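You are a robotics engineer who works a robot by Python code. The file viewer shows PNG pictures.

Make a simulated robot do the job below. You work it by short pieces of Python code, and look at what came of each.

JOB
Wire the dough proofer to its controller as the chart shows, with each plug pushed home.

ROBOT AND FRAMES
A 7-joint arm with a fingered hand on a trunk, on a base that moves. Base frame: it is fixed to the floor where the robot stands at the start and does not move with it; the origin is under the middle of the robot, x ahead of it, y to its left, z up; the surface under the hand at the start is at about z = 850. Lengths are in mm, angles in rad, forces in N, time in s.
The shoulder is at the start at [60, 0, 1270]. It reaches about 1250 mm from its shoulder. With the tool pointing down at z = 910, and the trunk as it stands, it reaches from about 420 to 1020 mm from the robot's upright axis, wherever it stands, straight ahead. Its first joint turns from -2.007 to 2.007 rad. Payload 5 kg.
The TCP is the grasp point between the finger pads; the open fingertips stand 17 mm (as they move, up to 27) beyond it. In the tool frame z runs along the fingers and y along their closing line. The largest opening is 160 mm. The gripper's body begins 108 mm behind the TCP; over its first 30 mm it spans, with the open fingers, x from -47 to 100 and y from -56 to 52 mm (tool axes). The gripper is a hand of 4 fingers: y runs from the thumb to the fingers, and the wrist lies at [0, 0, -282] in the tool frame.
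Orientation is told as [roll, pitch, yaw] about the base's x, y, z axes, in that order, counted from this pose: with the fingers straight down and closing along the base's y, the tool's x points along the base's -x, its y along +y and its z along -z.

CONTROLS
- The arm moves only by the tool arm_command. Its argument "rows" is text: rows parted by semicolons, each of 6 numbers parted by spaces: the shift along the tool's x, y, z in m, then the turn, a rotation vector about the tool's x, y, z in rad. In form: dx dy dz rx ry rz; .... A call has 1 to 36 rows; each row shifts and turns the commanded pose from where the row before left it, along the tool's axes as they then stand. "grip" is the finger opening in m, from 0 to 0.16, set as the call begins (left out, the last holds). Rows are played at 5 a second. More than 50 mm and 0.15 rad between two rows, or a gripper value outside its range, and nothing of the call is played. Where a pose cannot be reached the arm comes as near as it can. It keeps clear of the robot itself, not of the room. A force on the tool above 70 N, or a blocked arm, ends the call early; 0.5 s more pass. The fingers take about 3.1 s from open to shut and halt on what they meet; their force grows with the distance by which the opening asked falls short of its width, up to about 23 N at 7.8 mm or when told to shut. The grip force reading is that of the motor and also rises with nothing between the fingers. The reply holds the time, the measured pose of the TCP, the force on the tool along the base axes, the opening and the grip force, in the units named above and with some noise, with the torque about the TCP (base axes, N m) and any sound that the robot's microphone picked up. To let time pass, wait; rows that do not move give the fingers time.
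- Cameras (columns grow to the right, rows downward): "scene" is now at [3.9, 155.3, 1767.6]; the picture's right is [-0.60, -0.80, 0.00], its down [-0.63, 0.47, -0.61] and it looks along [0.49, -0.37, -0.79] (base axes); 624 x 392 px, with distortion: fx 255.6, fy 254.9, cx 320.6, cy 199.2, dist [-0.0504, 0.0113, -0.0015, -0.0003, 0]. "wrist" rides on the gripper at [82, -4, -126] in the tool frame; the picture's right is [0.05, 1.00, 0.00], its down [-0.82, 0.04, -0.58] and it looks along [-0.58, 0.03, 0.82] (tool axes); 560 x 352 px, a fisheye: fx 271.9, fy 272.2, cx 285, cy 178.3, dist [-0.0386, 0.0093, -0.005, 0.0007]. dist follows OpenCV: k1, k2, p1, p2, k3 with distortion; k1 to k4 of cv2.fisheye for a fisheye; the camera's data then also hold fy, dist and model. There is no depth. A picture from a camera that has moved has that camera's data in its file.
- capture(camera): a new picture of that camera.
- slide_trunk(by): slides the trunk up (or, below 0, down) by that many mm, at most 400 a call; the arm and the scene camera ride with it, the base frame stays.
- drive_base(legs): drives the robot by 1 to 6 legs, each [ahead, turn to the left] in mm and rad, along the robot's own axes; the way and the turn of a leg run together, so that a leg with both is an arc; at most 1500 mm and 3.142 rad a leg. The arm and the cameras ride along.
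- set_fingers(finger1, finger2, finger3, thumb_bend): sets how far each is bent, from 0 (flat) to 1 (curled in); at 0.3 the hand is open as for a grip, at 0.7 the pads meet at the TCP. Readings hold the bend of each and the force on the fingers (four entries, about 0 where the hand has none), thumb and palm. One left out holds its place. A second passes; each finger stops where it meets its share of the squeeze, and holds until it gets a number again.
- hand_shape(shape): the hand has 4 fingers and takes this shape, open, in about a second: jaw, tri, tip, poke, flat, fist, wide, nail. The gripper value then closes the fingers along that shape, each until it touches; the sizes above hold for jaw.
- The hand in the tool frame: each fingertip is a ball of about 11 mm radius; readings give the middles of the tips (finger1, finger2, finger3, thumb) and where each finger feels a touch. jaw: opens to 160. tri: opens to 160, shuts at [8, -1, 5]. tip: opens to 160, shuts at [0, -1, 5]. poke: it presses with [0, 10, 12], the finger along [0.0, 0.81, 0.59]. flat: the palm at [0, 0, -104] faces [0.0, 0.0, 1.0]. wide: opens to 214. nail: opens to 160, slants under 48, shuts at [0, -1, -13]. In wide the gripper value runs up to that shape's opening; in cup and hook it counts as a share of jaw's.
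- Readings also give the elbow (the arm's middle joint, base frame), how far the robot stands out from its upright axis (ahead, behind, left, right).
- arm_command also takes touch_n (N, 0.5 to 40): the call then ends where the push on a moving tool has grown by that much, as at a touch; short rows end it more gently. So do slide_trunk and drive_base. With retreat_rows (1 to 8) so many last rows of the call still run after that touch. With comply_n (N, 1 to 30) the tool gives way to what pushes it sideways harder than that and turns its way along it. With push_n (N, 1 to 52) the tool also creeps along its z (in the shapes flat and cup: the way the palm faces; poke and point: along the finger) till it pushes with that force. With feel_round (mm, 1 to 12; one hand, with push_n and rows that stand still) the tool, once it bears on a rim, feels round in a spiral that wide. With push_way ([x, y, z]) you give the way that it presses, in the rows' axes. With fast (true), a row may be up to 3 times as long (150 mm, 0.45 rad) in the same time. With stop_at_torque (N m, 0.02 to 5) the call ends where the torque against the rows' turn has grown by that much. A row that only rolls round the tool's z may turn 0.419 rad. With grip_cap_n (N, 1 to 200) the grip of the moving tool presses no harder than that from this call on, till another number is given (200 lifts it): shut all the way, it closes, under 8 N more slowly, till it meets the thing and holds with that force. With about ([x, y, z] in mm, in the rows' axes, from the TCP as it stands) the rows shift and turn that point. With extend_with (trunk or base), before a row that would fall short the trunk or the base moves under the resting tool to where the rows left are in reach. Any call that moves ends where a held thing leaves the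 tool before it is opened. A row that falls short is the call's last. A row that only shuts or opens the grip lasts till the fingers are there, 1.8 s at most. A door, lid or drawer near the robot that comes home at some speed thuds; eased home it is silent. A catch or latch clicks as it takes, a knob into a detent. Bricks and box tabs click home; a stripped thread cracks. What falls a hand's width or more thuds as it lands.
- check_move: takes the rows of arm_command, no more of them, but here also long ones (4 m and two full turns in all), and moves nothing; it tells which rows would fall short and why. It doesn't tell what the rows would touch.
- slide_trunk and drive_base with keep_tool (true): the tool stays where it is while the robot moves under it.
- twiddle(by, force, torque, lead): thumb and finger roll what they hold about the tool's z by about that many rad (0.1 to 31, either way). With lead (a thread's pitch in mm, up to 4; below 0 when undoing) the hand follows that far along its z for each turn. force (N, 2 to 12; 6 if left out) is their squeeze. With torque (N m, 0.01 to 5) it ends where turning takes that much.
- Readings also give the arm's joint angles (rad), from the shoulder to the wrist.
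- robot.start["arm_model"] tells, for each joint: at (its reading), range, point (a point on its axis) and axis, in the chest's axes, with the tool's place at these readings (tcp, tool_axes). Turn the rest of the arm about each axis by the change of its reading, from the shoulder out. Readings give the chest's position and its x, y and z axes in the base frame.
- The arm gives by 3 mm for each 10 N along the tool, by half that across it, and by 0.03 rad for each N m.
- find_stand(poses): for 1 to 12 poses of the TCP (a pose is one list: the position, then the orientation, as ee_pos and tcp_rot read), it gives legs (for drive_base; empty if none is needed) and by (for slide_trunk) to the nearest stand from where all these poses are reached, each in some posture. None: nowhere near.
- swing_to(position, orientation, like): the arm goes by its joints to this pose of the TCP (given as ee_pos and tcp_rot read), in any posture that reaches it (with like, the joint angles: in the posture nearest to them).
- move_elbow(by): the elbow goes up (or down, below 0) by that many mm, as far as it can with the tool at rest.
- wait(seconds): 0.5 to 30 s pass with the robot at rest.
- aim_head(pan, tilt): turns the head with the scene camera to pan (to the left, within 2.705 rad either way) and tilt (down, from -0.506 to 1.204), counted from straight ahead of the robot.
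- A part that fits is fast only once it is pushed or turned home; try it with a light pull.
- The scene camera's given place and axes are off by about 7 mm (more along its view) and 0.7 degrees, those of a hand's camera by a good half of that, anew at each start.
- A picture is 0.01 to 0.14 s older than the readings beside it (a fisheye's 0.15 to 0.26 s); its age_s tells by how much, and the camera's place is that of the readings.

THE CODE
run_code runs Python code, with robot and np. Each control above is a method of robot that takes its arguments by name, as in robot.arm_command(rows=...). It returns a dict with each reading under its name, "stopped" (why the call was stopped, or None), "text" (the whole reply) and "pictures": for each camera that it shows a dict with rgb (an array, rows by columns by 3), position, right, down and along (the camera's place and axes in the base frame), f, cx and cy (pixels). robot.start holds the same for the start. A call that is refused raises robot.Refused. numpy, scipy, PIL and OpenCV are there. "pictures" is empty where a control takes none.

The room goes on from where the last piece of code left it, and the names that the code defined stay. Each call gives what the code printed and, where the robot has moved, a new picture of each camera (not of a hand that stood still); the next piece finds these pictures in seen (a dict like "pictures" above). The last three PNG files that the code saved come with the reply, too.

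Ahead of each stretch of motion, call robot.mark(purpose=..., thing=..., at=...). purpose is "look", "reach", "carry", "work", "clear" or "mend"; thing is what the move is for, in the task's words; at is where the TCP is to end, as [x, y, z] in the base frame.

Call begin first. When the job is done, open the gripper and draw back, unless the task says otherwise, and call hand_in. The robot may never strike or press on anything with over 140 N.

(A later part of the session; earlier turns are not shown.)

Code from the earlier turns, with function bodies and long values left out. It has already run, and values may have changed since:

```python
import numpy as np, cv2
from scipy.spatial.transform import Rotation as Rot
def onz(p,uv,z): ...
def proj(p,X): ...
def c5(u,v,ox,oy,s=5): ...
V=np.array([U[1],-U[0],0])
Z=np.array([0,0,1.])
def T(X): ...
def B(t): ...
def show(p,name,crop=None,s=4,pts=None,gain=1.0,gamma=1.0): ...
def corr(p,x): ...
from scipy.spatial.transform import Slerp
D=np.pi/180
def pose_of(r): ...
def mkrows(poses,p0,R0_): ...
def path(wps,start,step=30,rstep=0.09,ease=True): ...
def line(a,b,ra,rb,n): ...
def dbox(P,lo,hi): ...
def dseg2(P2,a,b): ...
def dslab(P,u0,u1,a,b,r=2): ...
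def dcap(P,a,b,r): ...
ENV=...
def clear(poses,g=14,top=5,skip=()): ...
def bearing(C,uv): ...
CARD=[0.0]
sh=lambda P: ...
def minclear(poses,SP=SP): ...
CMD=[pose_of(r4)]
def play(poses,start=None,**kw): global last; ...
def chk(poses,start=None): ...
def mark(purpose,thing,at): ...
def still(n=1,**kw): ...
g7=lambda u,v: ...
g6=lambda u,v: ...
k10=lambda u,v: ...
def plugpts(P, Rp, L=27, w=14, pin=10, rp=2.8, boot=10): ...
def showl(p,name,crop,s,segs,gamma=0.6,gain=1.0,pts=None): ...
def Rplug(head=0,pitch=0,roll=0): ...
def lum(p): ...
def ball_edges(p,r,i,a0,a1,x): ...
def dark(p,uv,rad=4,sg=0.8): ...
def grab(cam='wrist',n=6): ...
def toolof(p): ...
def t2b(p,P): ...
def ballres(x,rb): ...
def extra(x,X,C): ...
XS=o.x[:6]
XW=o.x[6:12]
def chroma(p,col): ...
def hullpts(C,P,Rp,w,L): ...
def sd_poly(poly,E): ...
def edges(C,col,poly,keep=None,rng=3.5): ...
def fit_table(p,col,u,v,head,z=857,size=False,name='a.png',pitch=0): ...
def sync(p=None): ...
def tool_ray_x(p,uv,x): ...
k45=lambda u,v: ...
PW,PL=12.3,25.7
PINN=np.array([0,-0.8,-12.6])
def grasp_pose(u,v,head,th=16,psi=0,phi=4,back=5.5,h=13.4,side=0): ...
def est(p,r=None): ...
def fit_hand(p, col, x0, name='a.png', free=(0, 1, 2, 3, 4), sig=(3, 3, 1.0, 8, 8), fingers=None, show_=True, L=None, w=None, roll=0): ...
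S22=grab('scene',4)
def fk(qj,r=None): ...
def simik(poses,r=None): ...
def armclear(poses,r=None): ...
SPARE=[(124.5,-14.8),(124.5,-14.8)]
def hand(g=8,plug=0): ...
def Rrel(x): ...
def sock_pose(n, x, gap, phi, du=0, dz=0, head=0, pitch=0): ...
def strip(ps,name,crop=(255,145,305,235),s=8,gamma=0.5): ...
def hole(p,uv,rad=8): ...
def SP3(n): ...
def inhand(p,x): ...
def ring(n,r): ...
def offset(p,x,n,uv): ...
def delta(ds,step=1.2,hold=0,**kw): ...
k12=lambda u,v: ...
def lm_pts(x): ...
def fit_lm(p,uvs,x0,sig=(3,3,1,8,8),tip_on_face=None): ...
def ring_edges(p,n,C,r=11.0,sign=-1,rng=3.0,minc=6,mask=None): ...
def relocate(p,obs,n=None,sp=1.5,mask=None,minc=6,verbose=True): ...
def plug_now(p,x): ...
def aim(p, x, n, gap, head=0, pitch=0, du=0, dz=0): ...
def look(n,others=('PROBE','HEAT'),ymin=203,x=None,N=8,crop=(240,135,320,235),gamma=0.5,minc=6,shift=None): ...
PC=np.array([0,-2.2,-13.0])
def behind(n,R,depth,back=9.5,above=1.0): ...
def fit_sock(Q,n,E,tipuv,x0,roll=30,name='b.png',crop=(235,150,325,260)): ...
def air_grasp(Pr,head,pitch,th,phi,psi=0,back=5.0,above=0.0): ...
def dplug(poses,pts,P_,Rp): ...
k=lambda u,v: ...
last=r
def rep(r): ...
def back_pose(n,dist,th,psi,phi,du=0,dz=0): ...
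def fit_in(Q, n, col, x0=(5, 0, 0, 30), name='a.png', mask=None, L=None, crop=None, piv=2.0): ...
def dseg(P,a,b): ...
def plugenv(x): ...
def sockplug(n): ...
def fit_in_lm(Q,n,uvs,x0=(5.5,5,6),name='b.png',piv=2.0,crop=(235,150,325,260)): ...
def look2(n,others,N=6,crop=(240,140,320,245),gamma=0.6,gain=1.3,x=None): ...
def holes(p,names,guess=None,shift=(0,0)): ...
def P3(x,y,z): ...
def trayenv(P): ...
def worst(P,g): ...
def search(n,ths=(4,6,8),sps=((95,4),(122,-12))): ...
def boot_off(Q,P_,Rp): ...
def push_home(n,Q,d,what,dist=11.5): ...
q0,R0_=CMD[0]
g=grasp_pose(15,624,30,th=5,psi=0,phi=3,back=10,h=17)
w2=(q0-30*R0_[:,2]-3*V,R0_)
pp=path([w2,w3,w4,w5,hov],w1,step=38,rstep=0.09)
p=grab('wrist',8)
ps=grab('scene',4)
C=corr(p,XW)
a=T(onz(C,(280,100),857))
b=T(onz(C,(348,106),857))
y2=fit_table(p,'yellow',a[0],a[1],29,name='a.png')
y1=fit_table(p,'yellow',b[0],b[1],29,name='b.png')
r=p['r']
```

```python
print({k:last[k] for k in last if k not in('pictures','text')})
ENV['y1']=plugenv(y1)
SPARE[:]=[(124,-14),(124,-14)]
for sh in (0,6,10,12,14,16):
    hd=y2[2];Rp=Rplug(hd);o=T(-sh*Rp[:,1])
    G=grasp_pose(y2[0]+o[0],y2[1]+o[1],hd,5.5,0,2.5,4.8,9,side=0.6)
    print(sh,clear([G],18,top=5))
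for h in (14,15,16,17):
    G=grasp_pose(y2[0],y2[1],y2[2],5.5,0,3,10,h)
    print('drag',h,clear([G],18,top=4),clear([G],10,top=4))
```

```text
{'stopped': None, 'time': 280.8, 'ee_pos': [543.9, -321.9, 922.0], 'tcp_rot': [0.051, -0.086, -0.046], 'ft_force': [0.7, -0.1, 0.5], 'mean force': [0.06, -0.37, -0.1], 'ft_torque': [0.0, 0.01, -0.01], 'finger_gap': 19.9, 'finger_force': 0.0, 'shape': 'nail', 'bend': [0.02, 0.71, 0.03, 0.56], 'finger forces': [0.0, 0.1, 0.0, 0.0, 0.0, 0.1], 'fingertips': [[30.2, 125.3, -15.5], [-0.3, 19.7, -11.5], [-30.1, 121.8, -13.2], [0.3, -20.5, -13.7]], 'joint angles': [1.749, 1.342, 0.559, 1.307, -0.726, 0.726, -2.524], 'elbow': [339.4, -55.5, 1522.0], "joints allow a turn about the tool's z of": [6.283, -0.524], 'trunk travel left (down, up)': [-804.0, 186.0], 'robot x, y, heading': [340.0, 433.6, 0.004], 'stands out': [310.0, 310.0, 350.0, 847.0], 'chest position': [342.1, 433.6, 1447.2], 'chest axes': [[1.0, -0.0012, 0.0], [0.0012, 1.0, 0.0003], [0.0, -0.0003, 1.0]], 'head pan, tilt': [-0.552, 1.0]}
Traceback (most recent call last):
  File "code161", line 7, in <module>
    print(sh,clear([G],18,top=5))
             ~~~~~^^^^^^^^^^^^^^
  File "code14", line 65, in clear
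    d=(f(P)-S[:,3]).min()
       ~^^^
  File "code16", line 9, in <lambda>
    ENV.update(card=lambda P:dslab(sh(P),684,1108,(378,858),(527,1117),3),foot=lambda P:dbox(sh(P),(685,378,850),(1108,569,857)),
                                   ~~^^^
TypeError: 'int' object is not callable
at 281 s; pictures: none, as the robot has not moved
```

```python
sh=lambda P:P+np.array([0,CARD[0],0.])
print(CARD,ENV['card'](np.array([[896,527-80,1117.],[896,527,1117.]])))
for s_ in (0,6,10,12,14,16):
    hd=y2[2];Rp=Rplug(hd);o=T(-s_*Rp[:,1])
    G=grasp_pose(y2[0]+o[0],y2[1]+o[1],hd,5.5,0,2.5,4.8,9,side=0.6)
    print(s_,o,clear([G],18,top=5))
for h in (14,15,16,17):
    G=grasp_pose(y2[0],y2[1],y2[2],5.5,0,3,10,h)
    print('drag',h,clear([G],18,top=4),clear([G],10,top=4))
```

```text
[80] [-3. 77.]
0 [0. 0. 0.] ['f2/y1 -4@0', 'th/table -3@0', 'f2/table -2@0', 'f1/table 2@0', 'f3/table 8@0']
6 [-5.3  2.9  0. ] ['th/table -3@0', 'f2/table -2@0', 'f2/y1 -0@0', 'f1/table 2@0', 'f3/table 8@0']
10 [-8.8  4.8  0. ] ['th/table -3@0', 'f2/table -2@0', 'f1/table 2@0', 'f2/y1 3@0', 'f3/table 8@0']
12 [-10.6   5.7   0. ] ['th/table -3@0', 'f2/table -2@0', 'f1/table 2@0', 'f2/y1 4@0', 'f3/table 8@0']
14 [-12.3   6.7   0. ] ['th/table -3@0', 'f2/table -2@0', 'f1/table 2@0', 'f2/y1 6@0', 'f3/table 8@0']
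16 [-14.1   7.6   0. ] ['th/table -3@0', 'f2/table -2@0', 'f1/table 2@0', 'f2/y1 8@0', 'f3/table 8@0']
drag 14 ['f2/y1 1@0', 'th/table 2@0', 'f2/table 3@0', 'f1/table 8@0'] ['th/table 2@0', 'f2/y1 3@0', 'f2/table 3@0', 'f1/table 8@0']
drag 15 ['f2/y1 2@0', 'th/table 3@0', 'f2/table 4@0', 'f1/table 9@0'] ['th/table 3@0', 'f2/y1 4@0', 'f2/table 4@0', 'f1/table 9@0']
drag 16 ['f2/y1 3@0', 'th/table 4@0', 'f2/table 5@0', 'f1/table 10@0'] ['th/table 4@0', 'f2/y1 5@0', 'f2/table 5@0', 'f1/table 10@0']
drag 17 ['f2/y1 4@0', 'th/table 5@0', 'f2/table 6@0', 'f1/table 11@0'] ['th/table 5@0', 'f2/y1 5@0', 'f2/table 6@0', 'f1/table 11@0']
at 281 s; pictures: none, as the robot has not moved
```

```python
G=grasp_pose(y2[0],y2[1],y2[2],5.5,0,3,9,15.5)
mark('reach','yellow plug for C',T(G[0]))
pp=path([(G[0]+18*Z,G[1]),G],CMD[0],step=14)
print(clear(pp,18,top=4))
r=play(pp+[pp[-1]],grip=0.018,touch_n=4);rep(r)
p=grab('wrist',4);show(p,'w.png',(225,120,385,260),6,gamma=0.8)
```

```text
['f2/y1 3@6', 'th/table 4@6', 'f2/table 5@6', 'f1/table 10@6']
t 284.6 stop None | T [ 19.1 630.7 853.8] err [ 0.1  0.2 -0. ] [ 0.3 -0.1  0. ] | F [-0.5  1.4 -0.6] M [ 13.8   3.1 -10. ] gap 18.6 gf 0.1 [0.0, 0.1, 0.1, 0.0, 0.1, 0.1] {}
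meanF None bend [0.02, 0.71, 0.01, 0.56] tips [0.2, 18.6, -12.7] [0.3, -20.5, -13.7] []
at 285 s; pictures: scene, wrist, w.png
```

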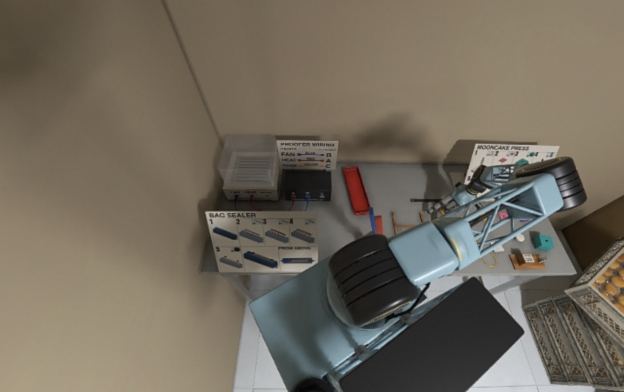

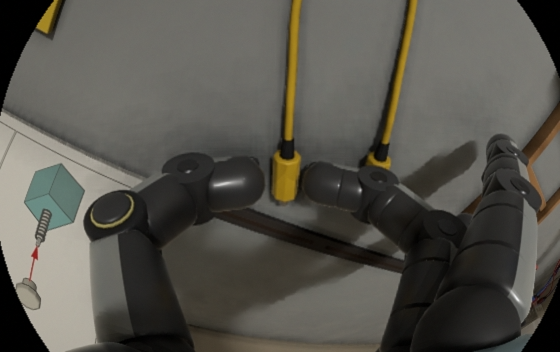

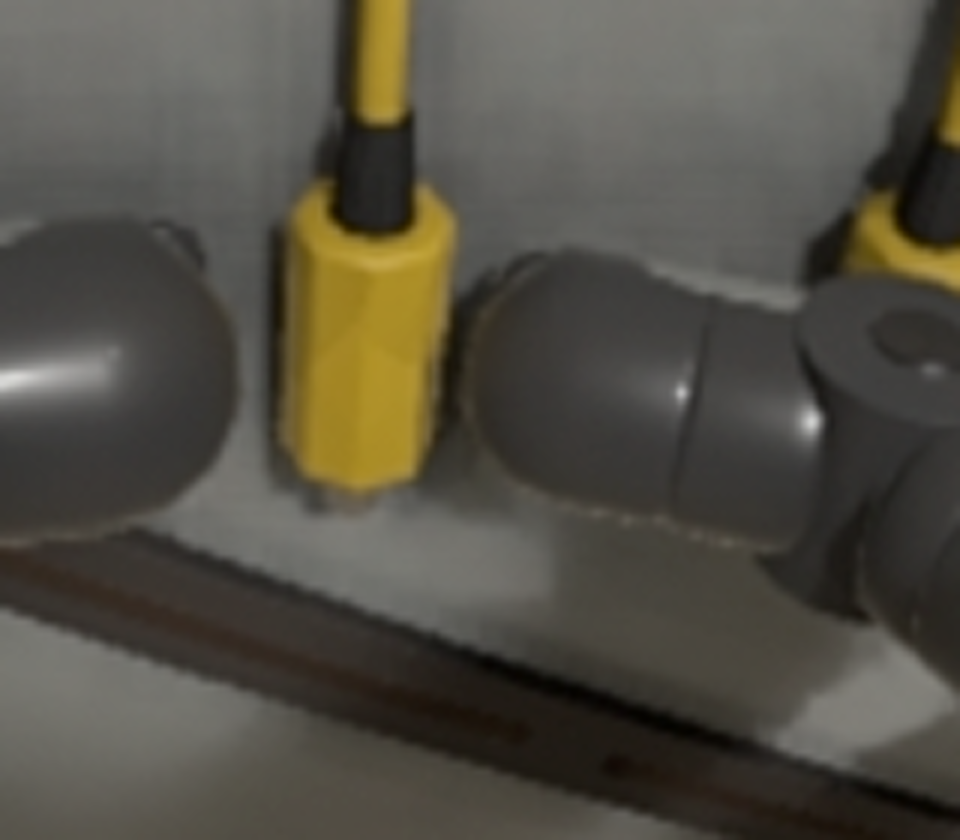

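```python
o=T(-14*Rplug(y2[2])[:,1])
mark('work','yellow plug for C: slide it clear of the other end',T(CMD[0][0])+o)
q,R=CMD[0]
pp=[(q,R)]+path([(q+B(o),R)],CMD[0],step=4)
r=play(pp+[pp[-1]],grip=0.0105,touch_n=5);rep(r)
r=still(2,grip=0.018)
p=grab('wrist',6);show(p,'w.png',(225,120,405,260),6,gamma=0.8)
y2b=fit_table(p,'yellow',y2[0]+o[0],y2[1]+o[1],y2[2],name='a.png')
```

```text
t 286.8 stop None | T [  6.8 638.7 855.3] err [0.  1.5 1.5] [ 0.3 -0.1  0. ] | F [-0.2 -0.7 -0.2] M [ 36.    0.9 -10. ] gap 10.7 gf 0.1 [0.0, 0.3, 0.1, 0.0, 0.0, 0.1] {}
meanF None bend [0.01, 0.72, 0.01, 0.58] tips [-0.2, 15.8, -11.6] [-0.1, -18.1, -14.0] []
t 287.6 stop None | T [  6.5 638.8 855.4] err [-0.3  1.6  1.6] [ 0.3 -0.1  0. ] | F [ 0.5 -0.5 -0.2] M [  5.3   8.5 -40. ] gap 16.1 gf 0.0 [0.0, 0.0, 0.0, 0.0, 0.0, 0.1] {}
fit [4.92, 629.15, 22.22, 12.3, 25.7] n 75 rms 0.36
at 288 s; pictures: scene, wrist, w.png, a.png
```

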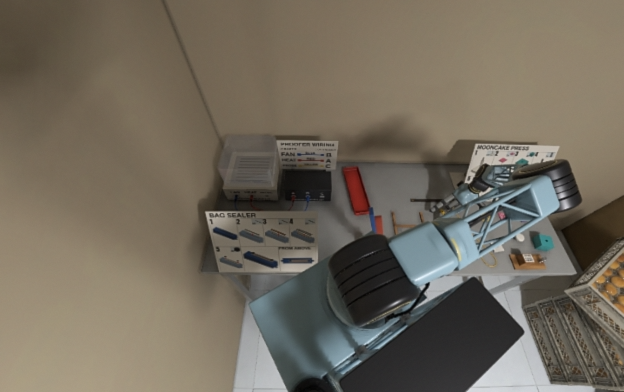

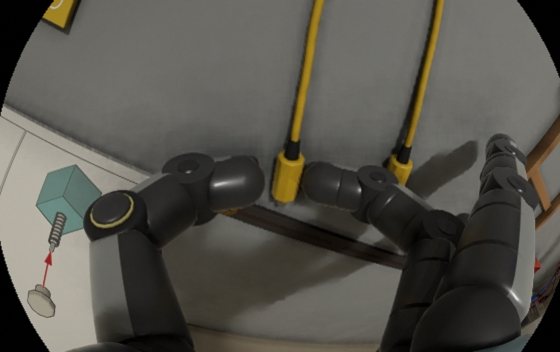

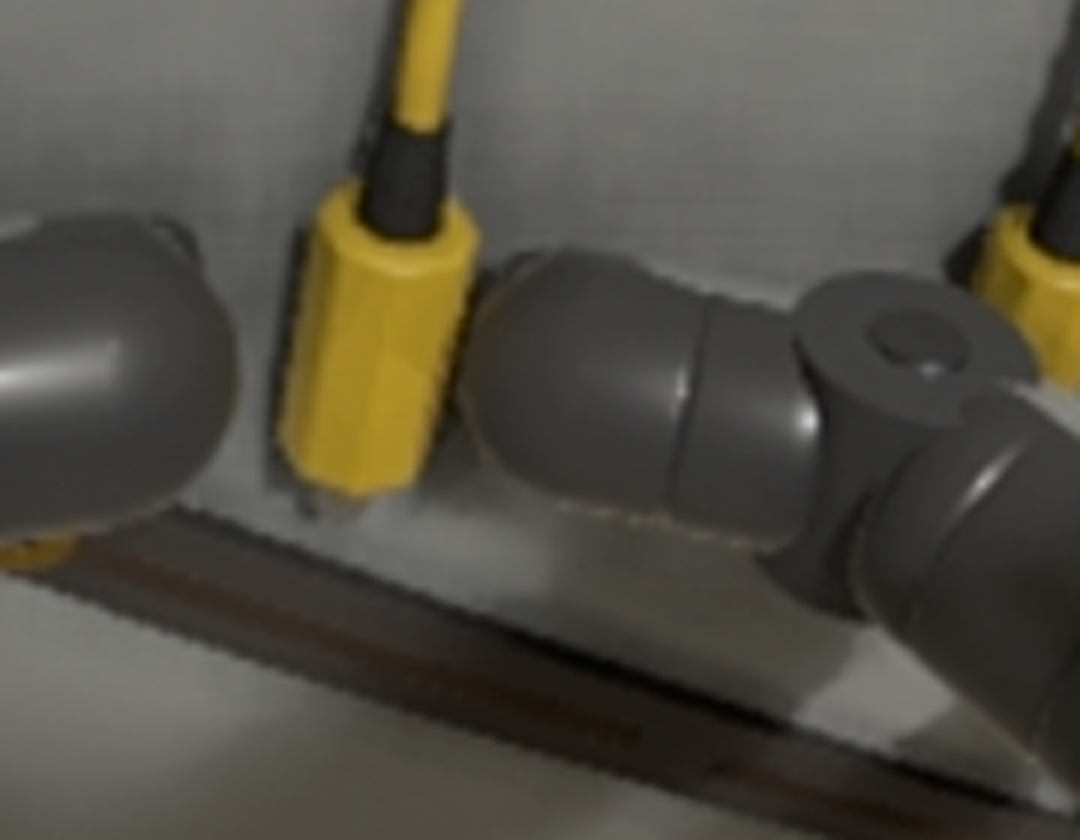

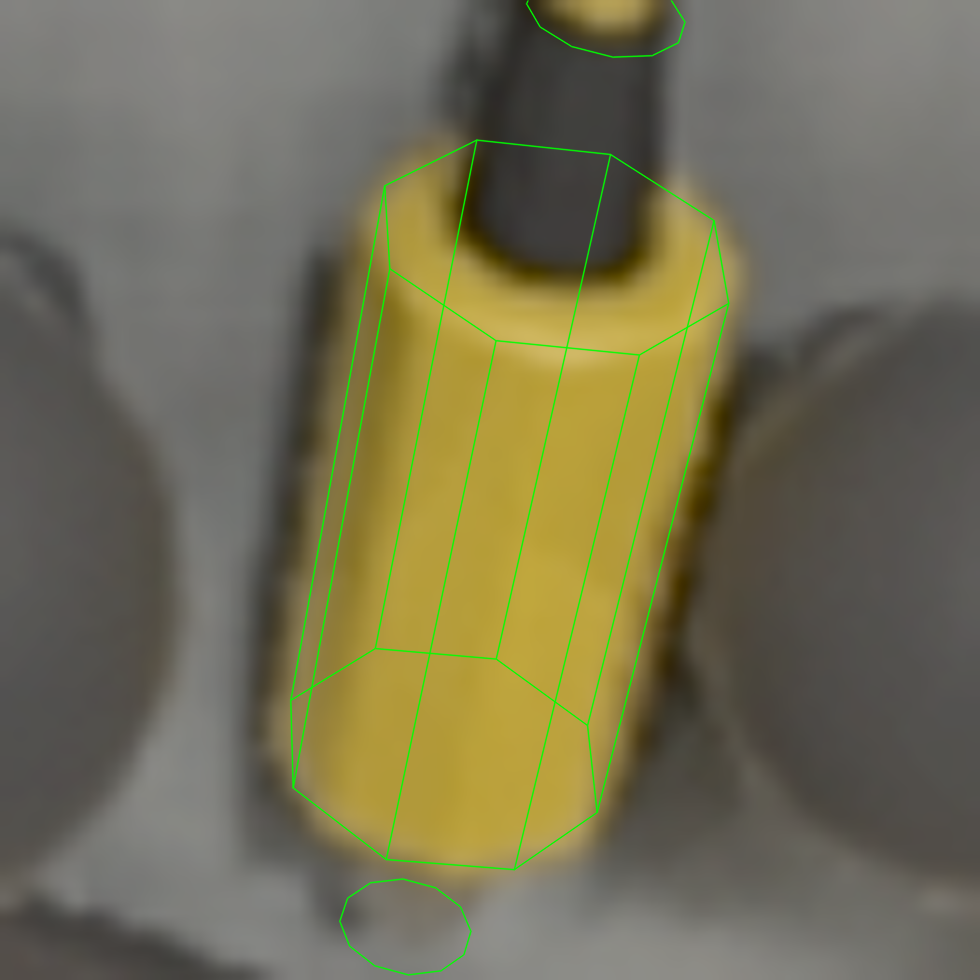

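```python
G=grasp_pose(y2b[0],y2b[1],y2b[2],5.5,0,2.5,4.8,9,side=0.6)
print(clear([G],18,top=5),clear([G],12,top=5))
print(T(toolof(p)[0]),T(CMD[0][0]))
search('C',ths=(5,),sps=((124,-14),))
search('PROBE',ths=(5,),sps=((124,-14),))
SPARE[:]=[(124,-14),(124,-14)]
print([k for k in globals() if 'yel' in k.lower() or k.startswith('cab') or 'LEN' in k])
```

```text
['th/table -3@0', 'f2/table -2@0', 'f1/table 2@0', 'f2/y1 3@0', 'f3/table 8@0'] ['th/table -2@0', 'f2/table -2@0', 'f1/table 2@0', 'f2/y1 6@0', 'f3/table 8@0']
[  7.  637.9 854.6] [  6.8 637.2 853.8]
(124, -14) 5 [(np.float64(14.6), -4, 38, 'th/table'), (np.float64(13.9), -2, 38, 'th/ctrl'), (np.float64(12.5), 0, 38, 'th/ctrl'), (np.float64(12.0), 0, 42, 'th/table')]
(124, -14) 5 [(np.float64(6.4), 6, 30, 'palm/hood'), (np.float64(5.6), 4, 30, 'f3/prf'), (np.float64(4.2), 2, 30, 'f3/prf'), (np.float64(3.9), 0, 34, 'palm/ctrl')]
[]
at 288 s; pictures: none, as the robot has not moved
```

```python
s0=robot.start['pictures']['scene']
ps=grab('scene',6)
c=proj(s0,B([0,520,851]));print(c)
c=c.astype(int)
show(s0,'a.png',(c[0]-70,c[1]-55,c[0]+70,c[1]+55),8,gamma=0.8)
show(ps,'b.png',(340,170,540,290),6,gamma=0.8)
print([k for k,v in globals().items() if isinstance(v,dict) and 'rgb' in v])
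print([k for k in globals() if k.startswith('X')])
```

```text
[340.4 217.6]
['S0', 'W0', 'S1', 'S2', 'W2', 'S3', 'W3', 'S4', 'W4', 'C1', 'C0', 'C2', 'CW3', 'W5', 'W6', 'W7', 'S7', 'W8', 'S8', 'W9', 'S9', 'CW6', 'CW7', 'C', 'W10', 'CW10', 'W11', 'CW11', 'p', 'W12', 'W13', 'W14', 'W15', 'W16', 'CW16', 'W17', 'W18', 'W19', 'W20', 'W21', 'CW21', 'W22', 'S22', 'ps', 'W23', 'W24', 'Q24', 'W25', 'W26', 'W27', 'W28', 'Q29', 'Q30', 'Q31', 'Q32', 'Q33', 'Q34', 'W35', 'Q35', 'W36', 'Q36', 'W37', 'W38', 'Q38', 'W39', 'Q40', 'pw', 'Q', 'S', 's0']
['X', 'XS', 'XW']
at 288 s; pictures: a.png, b.png
```

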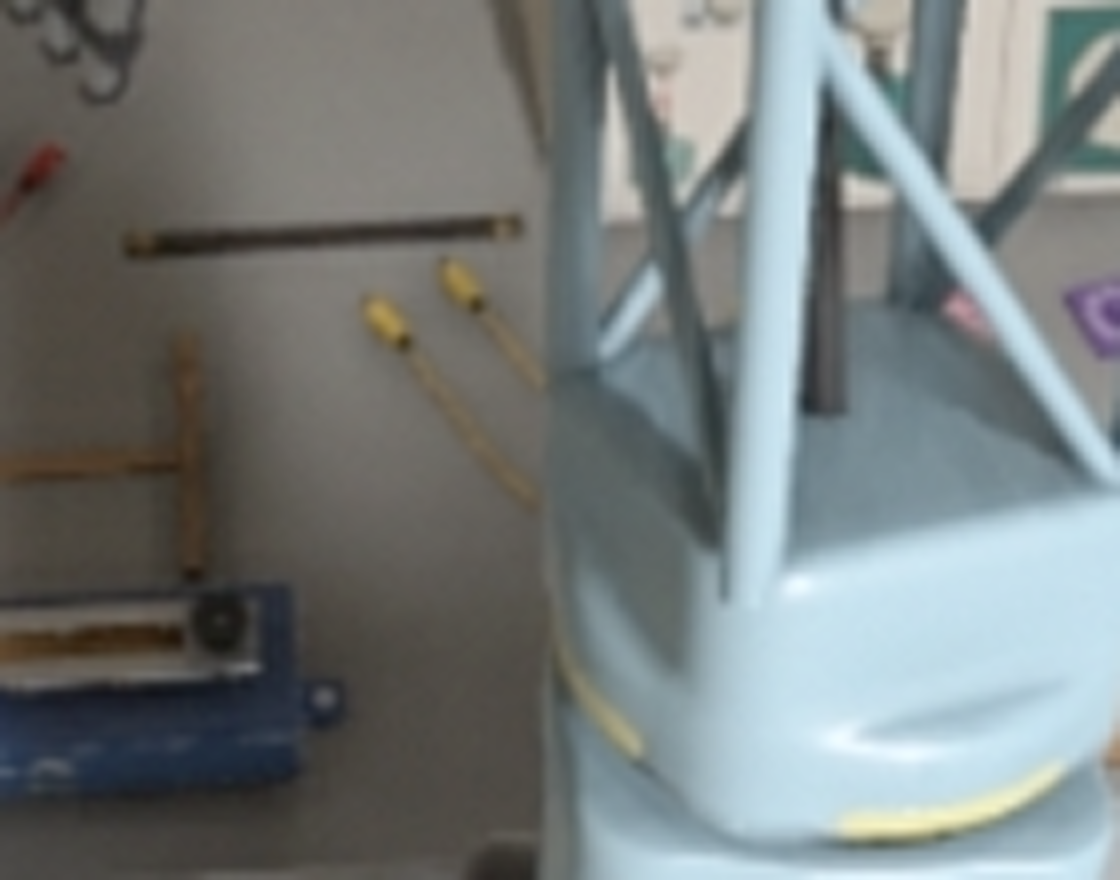

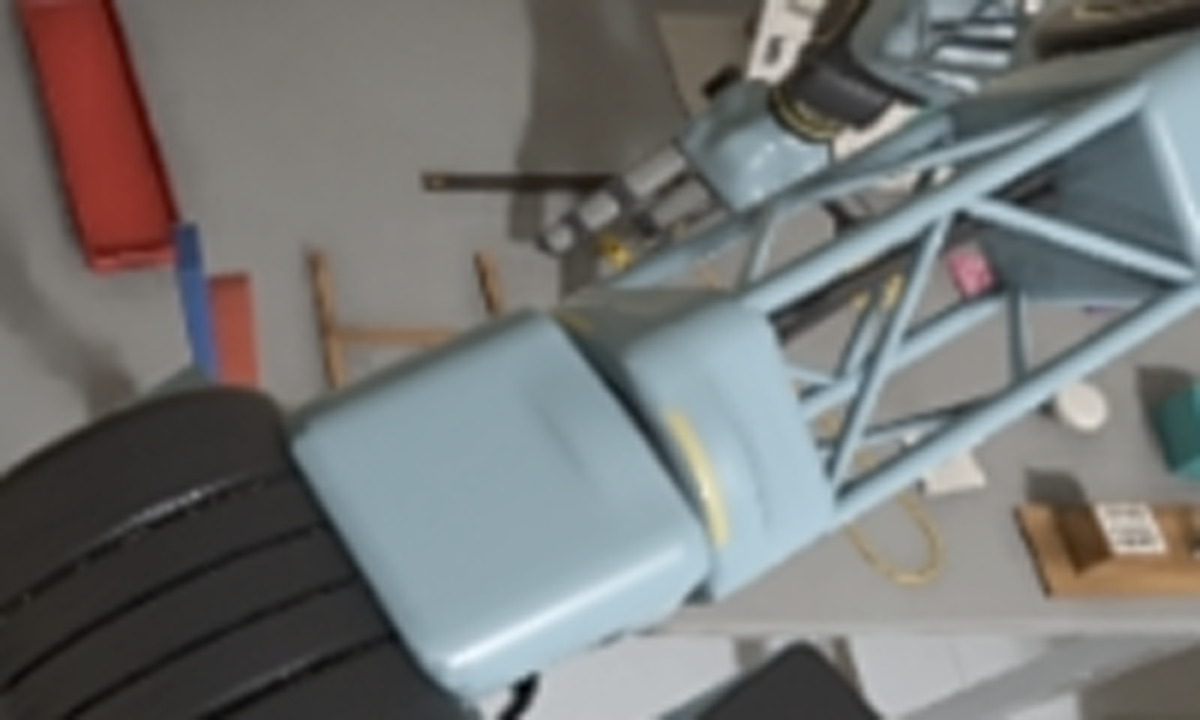

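```python
Cs=corr(ps,XS)
for px in [(850,530),(880,565),(912,580),(938,555),(922,510),(865,450),(710,280)]:
    print(T(onz(Cs,c5(*px,340,170,6),853)))
for nm in ['S22','S']:
    s_=globals()[nm];c=proj(s_,B([100,560,851]));print(nm,c)
s_=S22;c=proj(s_,B([200,560,851])).astype(int)
show(s_,'a.png',(max(c[0]-130,0),max(c[1]-70,0),min(c[0]+130,624),min(c[1]+70,392)),5,gamma=0.8)
```

```text
[-61.  369.1 853. ]
[-75.4 341.6 853. ]
[-96.4 329.9 853. ]
[-123.7  349.3  853. ]
[-123.8  385.1  853. ]
[-94.9 434.5 853. ]
[-12.4 585.9 853. ]
S22 [443.4 219.5]
S [437.1 220.7]
at 288 s; pictures: a.png
```

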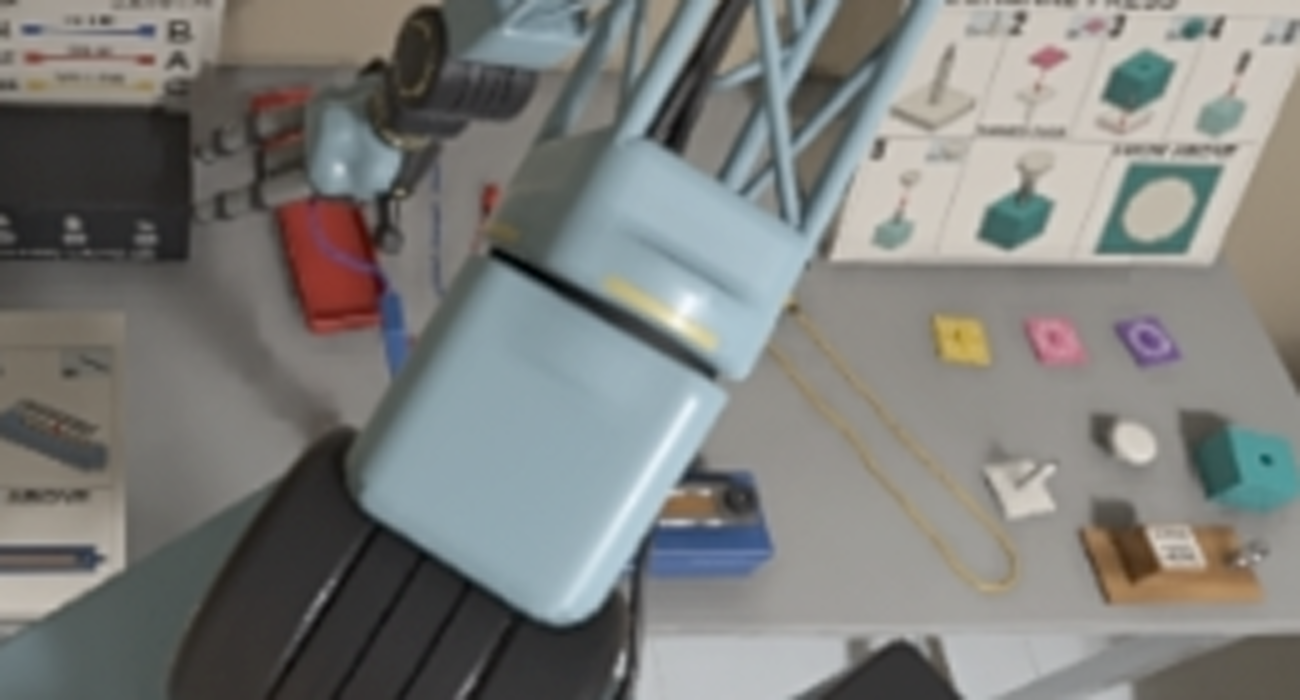

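```python
G=grasp_pose(y2b[0],y2b[1],y2b[2],5.5,0,2.5,4.8,13,side=0.6)
CMD[0]=toolof(p)
mark('reach','yellow plug for C',T(G[0])-[0,0,4])
pp=path([G],CMD[0],step=2.5,rstep=0.05,ease=False)+path([(G[0]-5*Z,G[1])],G,step=1.3,ease=False)
r=play(pp,grip=0.018,touch_n=2.5);rep(r)
p=grab('wrist',4);show(p,'w.png',(225,120,405,260),6,gamma=0.8)
```

```text
t 289.6 stop stopped in row 7: the force on the tool changed by as much as was asked; the commanded pose now lies on the row's line, as far along as the tool got | T [  6.9 633.7 849.7] err [-2.   0.1  3.4] [-0.1  0.1  0.2] | F [-0.7  0.7  1.6] M [ 34.7 -57.4 -20. ] gap 16.9 gf 0.1 [0.0, 0.0, 0.0, 0.0, 1.3, 0.1] {'touch': [None, None, None, [6.0, -14.6, -1.8]]}
meanF None bend [0.01, 0.71, 0.01, 0.56] tips [-0.6, 19.8, -12.3] [0.2, -21.8, -14.7] []
at 290 s; pictures: scene, wrist, w.png
```

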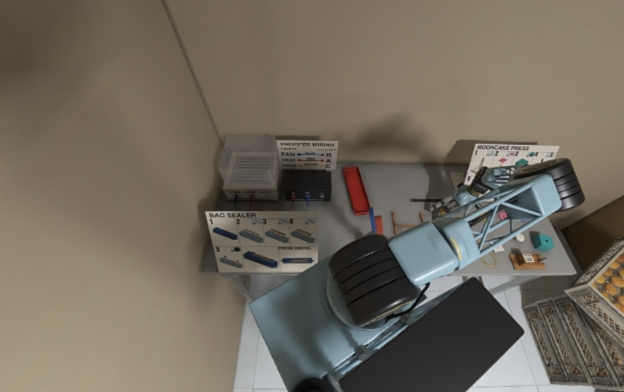

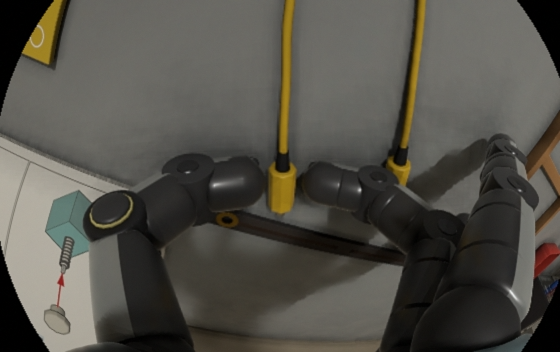

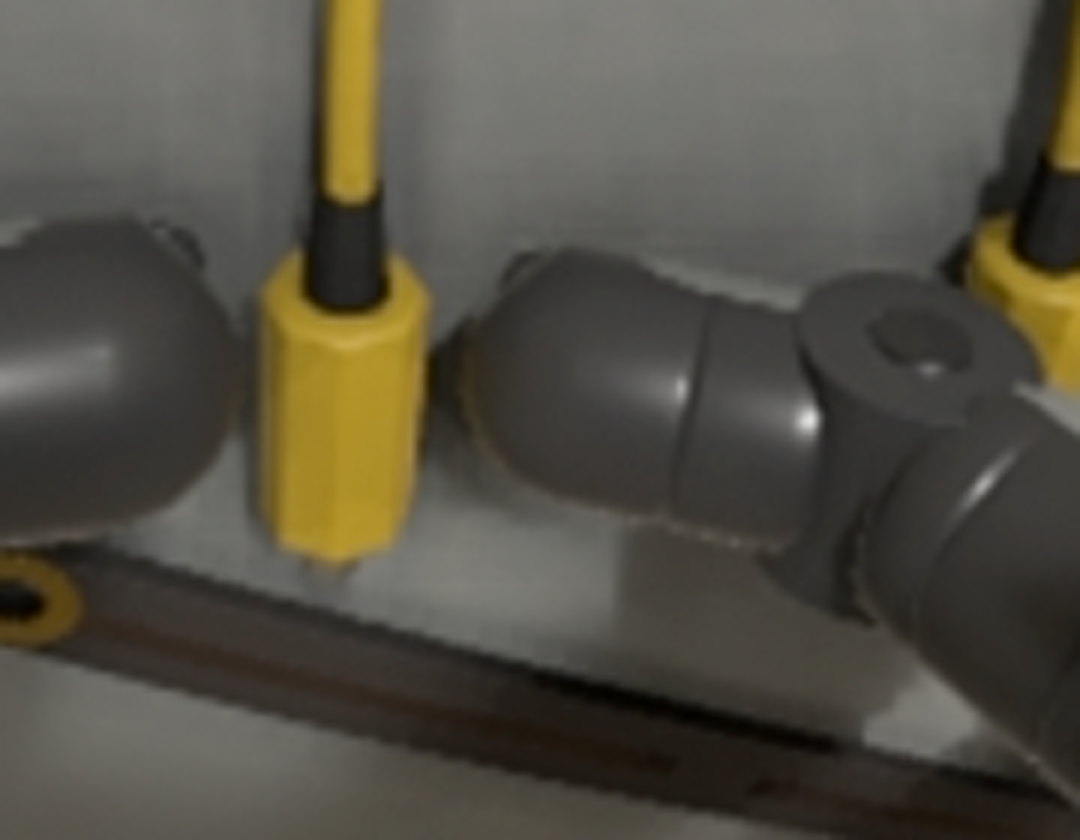

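```python
r=still(3,grip=0,grip_cap_n=4.5,push_n=2.5);rep(r)
CMD[0]=pose_of(r)
mark('carry','yellow plug to socket C',[667,632,890])
r=delta([[0,0,30]],step=8);rep(r)
r=still(1,grip=0,grip_cap_n=9);rep(r)
p=grab('wrist',4);show(p,'w.png',(240,140,320,235),10,gamma=0.8)
```

```text
t 291.4 stop None | T [ 10.  632.7 849.6] err [ 3.1 -1.  -0.1] [0.2 0.5 0.1] | F [ 2.1 -1.5  5.2] M [222.7 427.1   0. ] gap 8.7 gf 4.9 [3.0, 3.2, 1.3, 0.1, 3.6, 0.0] {'touch': [[30.4, 112.8, 3.2], [-0.6, 6.4, -9.0], [-29.2, 104.9, 7.0], [-0.6, -7.7, -10.6]]}
meanF [ 1.1 -0.8  3.9] bend [0.11, 0.73, 0.18, 0.59] tips [-0.4, 14.1, -11.4] [0.2, -16.7, -13.5] []
t 292.6 stop None | T [  7.7 632.5 878. ] err [-2.3 -0.2 -1.6] [-0.3 -0.5 -0. ] | F [-0.1 -0.4 -0.2] M [ 16.9 -10.7  20. ] gap 8.7 gf 4.8 [0.0, 3.1, 0.1, 0.0, 3.2, 0.0] {'touch': [None, [0.1, 5.8, -8.7], None, [0.3, -6.8, -9.6]]}
meanF None bend [0.21, 0.73, 0.2, 0.59] tips [-0.4, 14.1, -11.4] [0.2, -16.7, -13.5] []
t 293.3 stop None | T [  9.  632.8 878.4] err [-1.   0.1 -1.2] [-0.3 -0.5 -0. ] | F [-0.1 -0.2 -1.4] M [ -3.1  13.8 -10. ] gap 7.7 gf 9.4 [0.0, 6.4, 0.1, 0.0, 6.3, 0.0] {'touch': [None, [0.2, 5.2, -10.4], None, [0.2, -7.5, -11.1]]}
meanF [-0.1  0.2 -0.2] bend [0.25, 0.73, 0.25, 0.59] tips [-0.4, 14.1, -11.4] [-0.7, -17.1, -14.3] []
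at 293 s; pictures: scene, wrist, w.png
```

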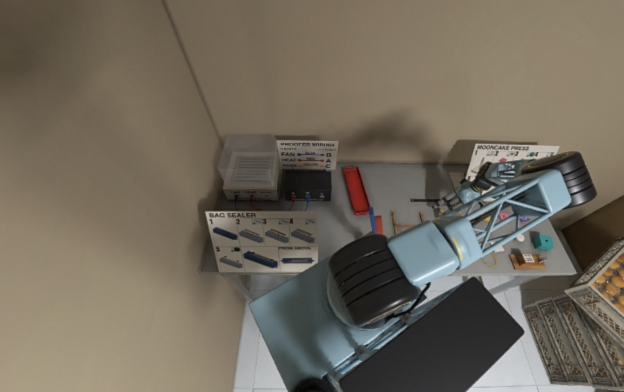

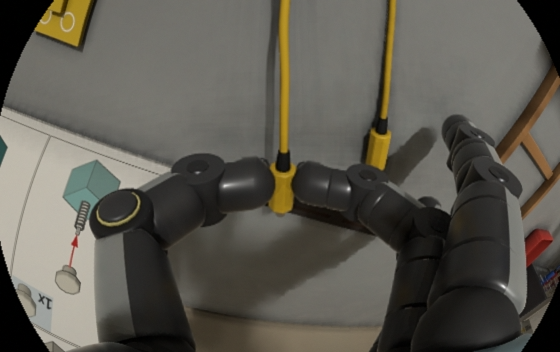

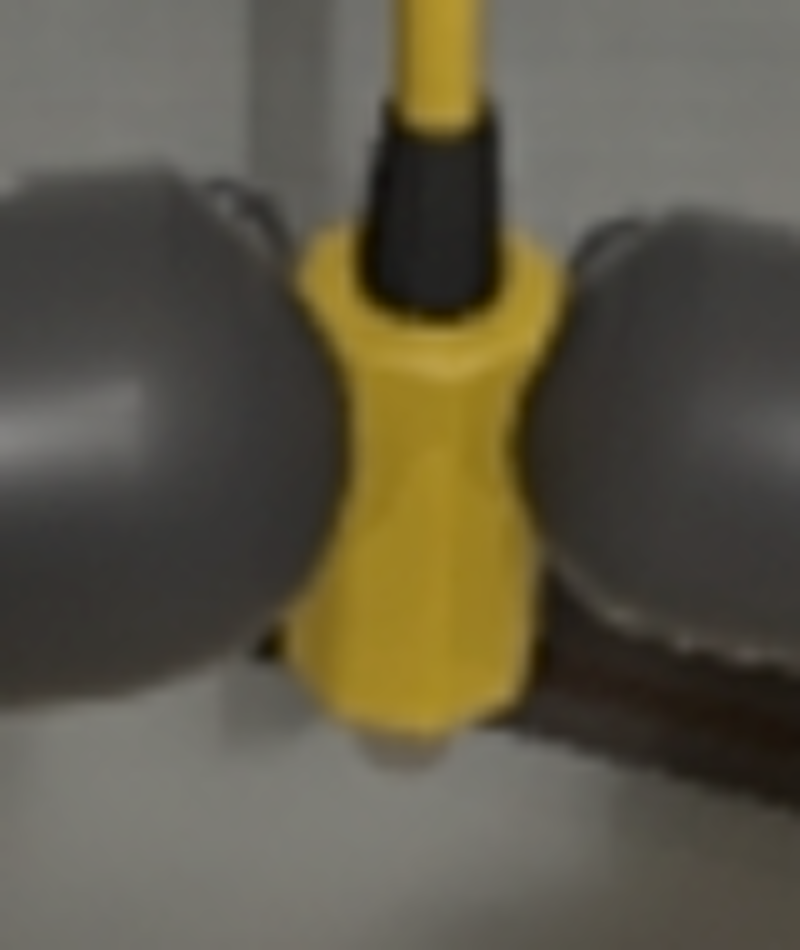

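```python
c=lambda x,y:c5(x,y,240,140,10)
xh=fit_lm(p,[c(428,318),c(430,372),c(408,734),None,c(442,132)],[5,-2,-8.5,0,5],sig=(3,3,1,8,8))
showl(corr(p,XW),'a.png',np.array((240,140,320,235)),10,plugpts(*inhand(p,xh),L=PL,w=PW,rp=2.0),gamma=0.8)
del ENV['y1']
for roll in (30,34,38):
    Pp=sock_pose('C',xh,20,roll,head=-1,pitch=3)
    print(roll,T(Pp[0]),worst(sock_pose('C',xh,5.5,roll,head=-1,pitch=3),7),worst(sock_pose('C',xh,0,roll,head=-1,pitch=3),7))
    R_=CMD[0][1];sl=Slerp([0,1],Rot.from_matrix(np.array([R_,Pp[1]])))
    wps=[(B([30,650,960]),sl(0.05).as_matrix()),(B([130,680,1070]),sl(0.2).as_matrix()),(B([300,690,1120]),sl(0.4).as_matrix()),(B([480,660,1080]),sl(0.65).as_matrix()),(B([610,610,975]),sl(0.92).as_matrix()),(Pp[0]+B([-12,-8,22]),Pp[1]),Pp]
    pp=path(wps,CMD[0],step=36)
    print(len(pp),clear(pp[3:],7,top=6),armclear(pp))
chk(pp)
```

```text
lm [5.66, -1.75, -8.96, -0.24, 3.44] +- [0.7 0.1 1.  0.6 1.1] res [ 0.2  0.6 -0.  -1.2 -0.1  0.  -0.1  0.5]
30 [673.3 624.3 888.5] (np.float64(3.5273915199237535), 'f3/ctrl') (np.float64(3.5273915199237535), 'f3/ctrl')
27 ['f3/ctrl 8@23', 'th/table 20@23', 'th/ctrl 27@23', 'f2/ctrl 29@23', 'palm/ctrl 32@23', 'f2/pB 35@23'] ([('lever', (81, 24)), ('chart', (138, 26)), ('card', (142, 26))], [1.17, 1.32, 0.52, 2.03, -0.34, -0.05, -1.64], array([ 317.7,  525.1, 1534.9]))
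34 [673.7 624.3 888.9] (np.float64(10.686714195829495), 'f3/ctrl') (np.float64(6.840901571660083), 'th/ctrl')
27 ['f3/ctrl 14@23', 'th/table 17@23', 'th/ctrl 27@23', 'f2/ctrl 30@23', 'palm/ctrl 32@23', 'f2/pB 38@23'] ([('lever', (83, 24)), ('chart', (143, 26)), ('moon', (148, 0))], [1.26, 1.38, 0.58, 2.01, -0.34, -0.0, -1.72], array([ 279.4,  503.3, 1507.9]))
38 [674.2 624.3 889.3] (np.float64(12.17987010699585), 'th/ctrl') (np.float64(6.67987010699585), 'th/ctrl')
27 ['th/table 14@23', 'f3/ctrl 20@23', 'th/ctrl 27@23', 'f2/ctrl 30@23', 'palm/ctrl 33@23', 'f2/pB 41@23'] ([('lever', (86, 24)), ('moon', (148, 0)), ('chart', (150, 26))], [1.35, 1.44, 0.63, 1.99, -0.33, 0.06, -1.8], array([ 247.3,  480.1, 1479.8]))
every row is in reach
fingertips at the last pose, as now bent (base frame): [[907.0, 319.0, 934.0], [890.0, 238.0, 899.0], [955.0, 284.0, 940.0], [876.0, 215.0, 882.0]]
at 293 s; pictures: scene, wrist, a.png
```

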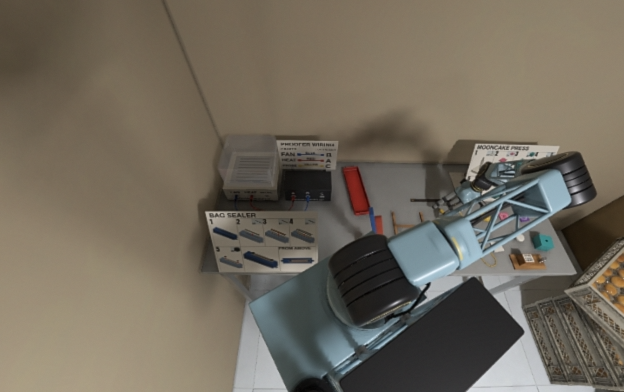

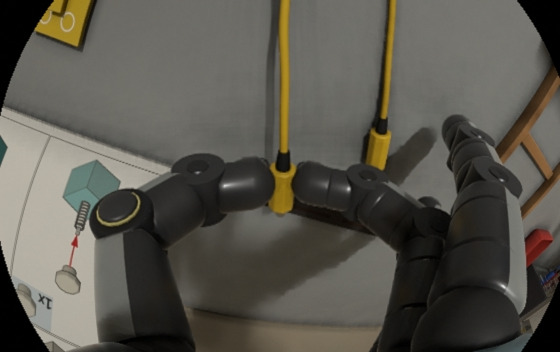

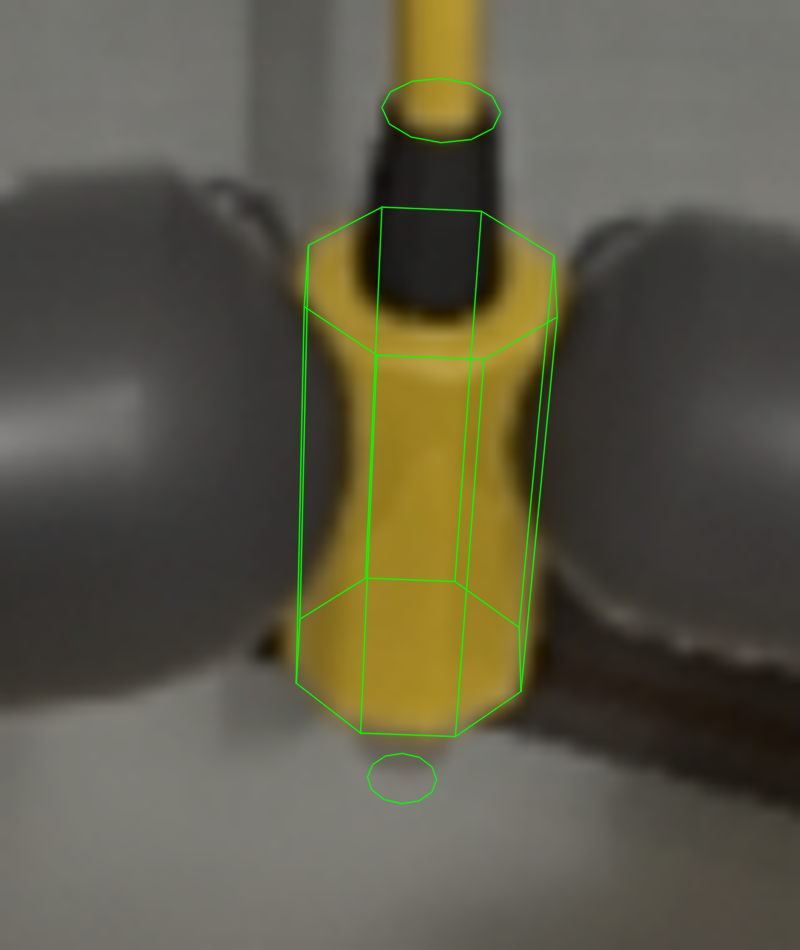

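```python
roll=35
Pp=sock_pose('C',xh,22,roll,head=-1,pitch=3)
R_=CMD[0][1];sl=Slerp([0,1],Rot.from_matrix(np.array([R_,Pp[1]])))
wps=[(B([30,650,960]),sl(0.05).as_matrix()),(B([130,680,1065]),sl(0.2).as_matrix()),(B([300,690,1105]),sl(0.4).as_matrix()),(B([480,660,1065]),sl(0.65).as_matrix()),(B([610,610,972]),sl(0.92).as_matrix()),(Pp[0]+B([-12,-8,22]),Pp[1]),Pp]
pp=path(wps,CMD[0],step=30)
mark('carry','yellow plug to socket C',T(Pp[0]))
r=robot.set_fingers(finger1=0,finger3=0);print(r['bend'],r['finger forces'])
if max(r['bend'][0],r['bend'][2])>0.08:
    r=robot.set_fingers(finger1=0.01,finger3=0.01);print(r['bend'],r['finger forces'])
print(len(pp))
r=play(pp);rep(r)
p=grab('wrist',6);show(p,'w.png',(240,140,320,235),10,gamma=0.6)
show(p,'z.png',None,2,gamma=0.6)
```

```text
[0.15, 0.73, 0.15, 0.59] [0.1, 6.6, 0.0, 0.0, 6.8, 0.1]
[0.04, 0.73, 0.03, 0.59] [0.0, 6.6, 0.0, 0.0, 6.7, 0.0]
31
t 301.8 stop None | T [672.1 623.7 880.3] err [-1.8  1.4 -8.7] [-0.2 -0.7 -0.2] | F [-0.6  0.5  0.1] M [ 11.6 -19.1  30. ] gap 128.8 gf 6.0 [0.0, 6.4, 0.0, 0.0, 6.6, 0.0] {'touch': [None, [0.6, 6.1, -10.2], None, [0.0, -6.9, -10.8]]}
meanF None bend [0.02, 0.73, 0.02, 0.59] tips [-0.4, 14.1, -11.4] [1.1, -16.0, -13.6] []
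at 302 s; pictures: scene, wrist, w.png, z.png
```

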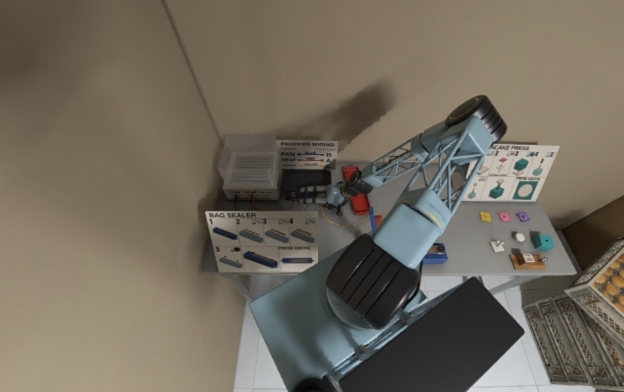

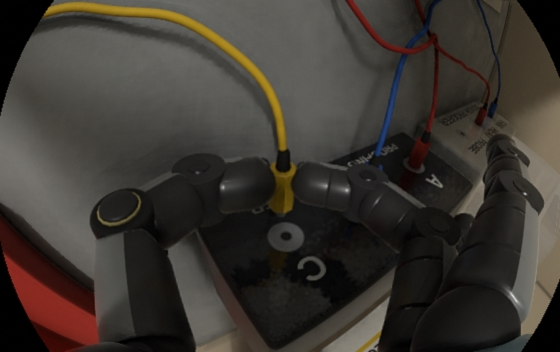

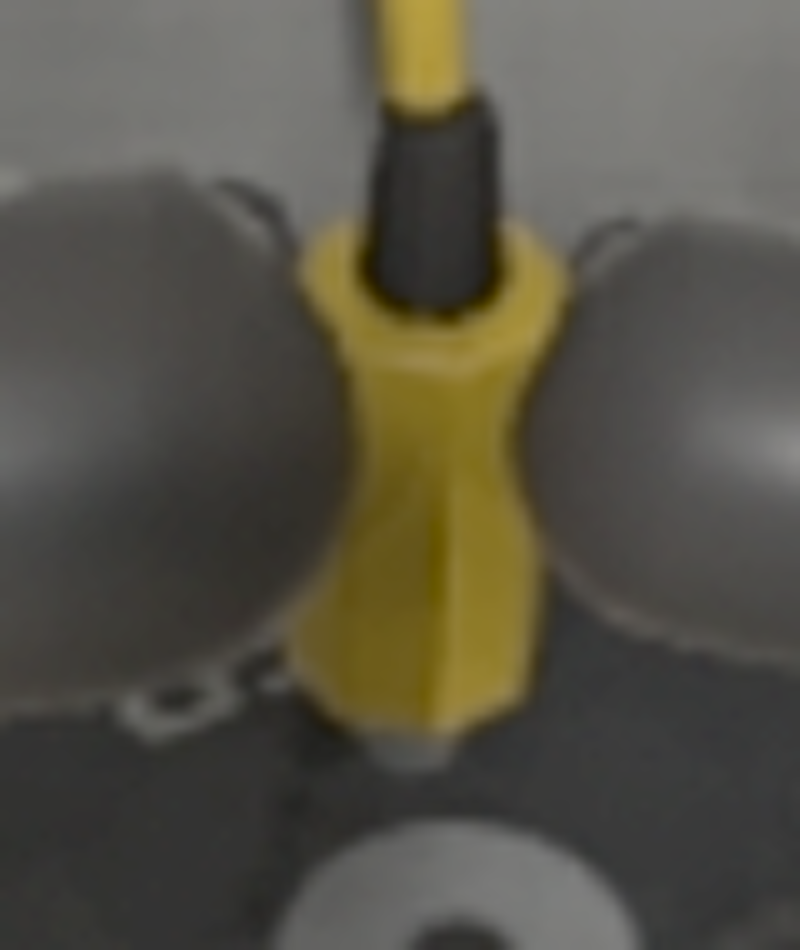

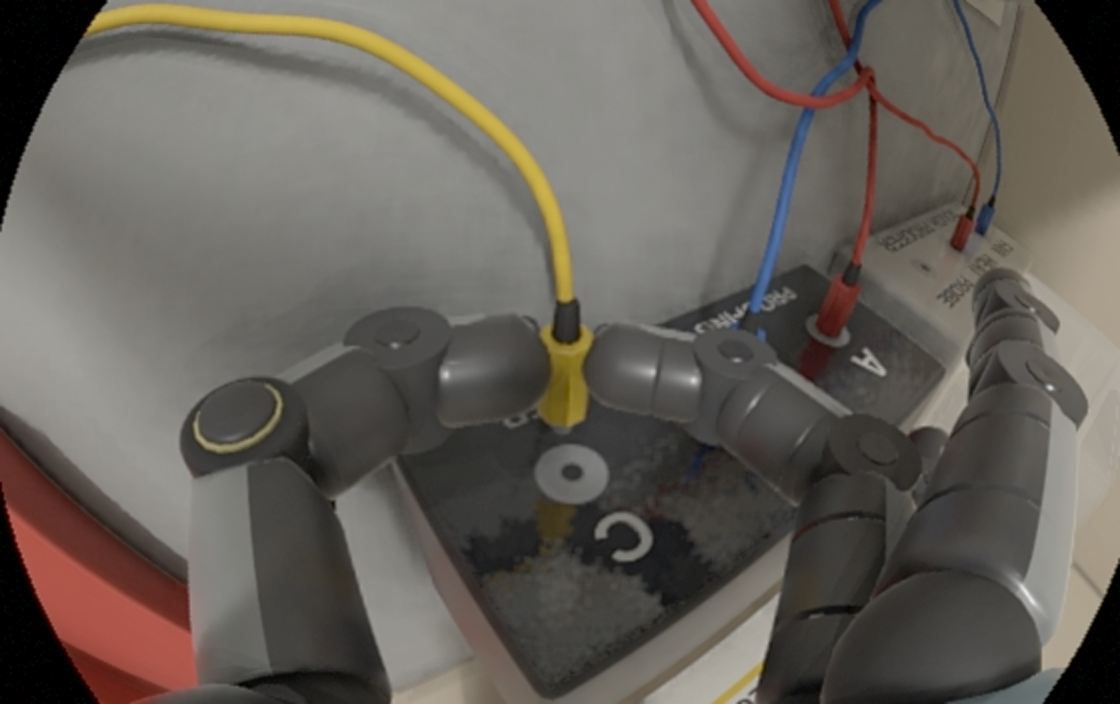

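```python
xh=fit_lm(p,[c(428,315),c(428,366),c(408,733),None,c(430,120)],xh,sig=(3,3,1,8,8))
ob={k:(v,0.3) for k,v in holes(p,['C']).items()};print(ob,proj(corr(p,XW),SP3('C')))
Q=relocate(p,ob,'C',sp=2.0)
tip,Rp=plug_now(Q,xh);ax=T(Rp[:,0]);print('hole-tip',T(SP3('C')-tip),'axis head %.1f pitch %.1f'%(ax[0]/D,ax[2]/D),'tool',T(toolof(Q)[0]))
showl(corr(Q,XW),'a.png',np.array((240,140,330,260)),9,plugpts(*inhand(Q,xh),L=PL,w=PW,rp=2.0)+[ring('C',3.2),ring('C',11)],gamma=0.6)
```

```text
lm [6.36, -2.0, -9.51, -0.98, 2.9] +- [0.7 0.1 1.  0.6 1.1] res [-0.2  0.3 -0.3 -1.3  0.2  0.1  0.3  0.8]
{'C': (array([285.4, 235.8]), 0.3)} [289.6 239.9]
reloc [ 0.3 -0.3  3.8] [-0.1 -0.4 -0. ] res [0.1 0.5] ring n 45 mean -0.01 rms 0.12
hole-tip [ 0.9 12.2  5.6] axis head -0.9 pitch 4.1 tool [673.3 622.9 882.4]
at 302 s; pictures: a.png
```

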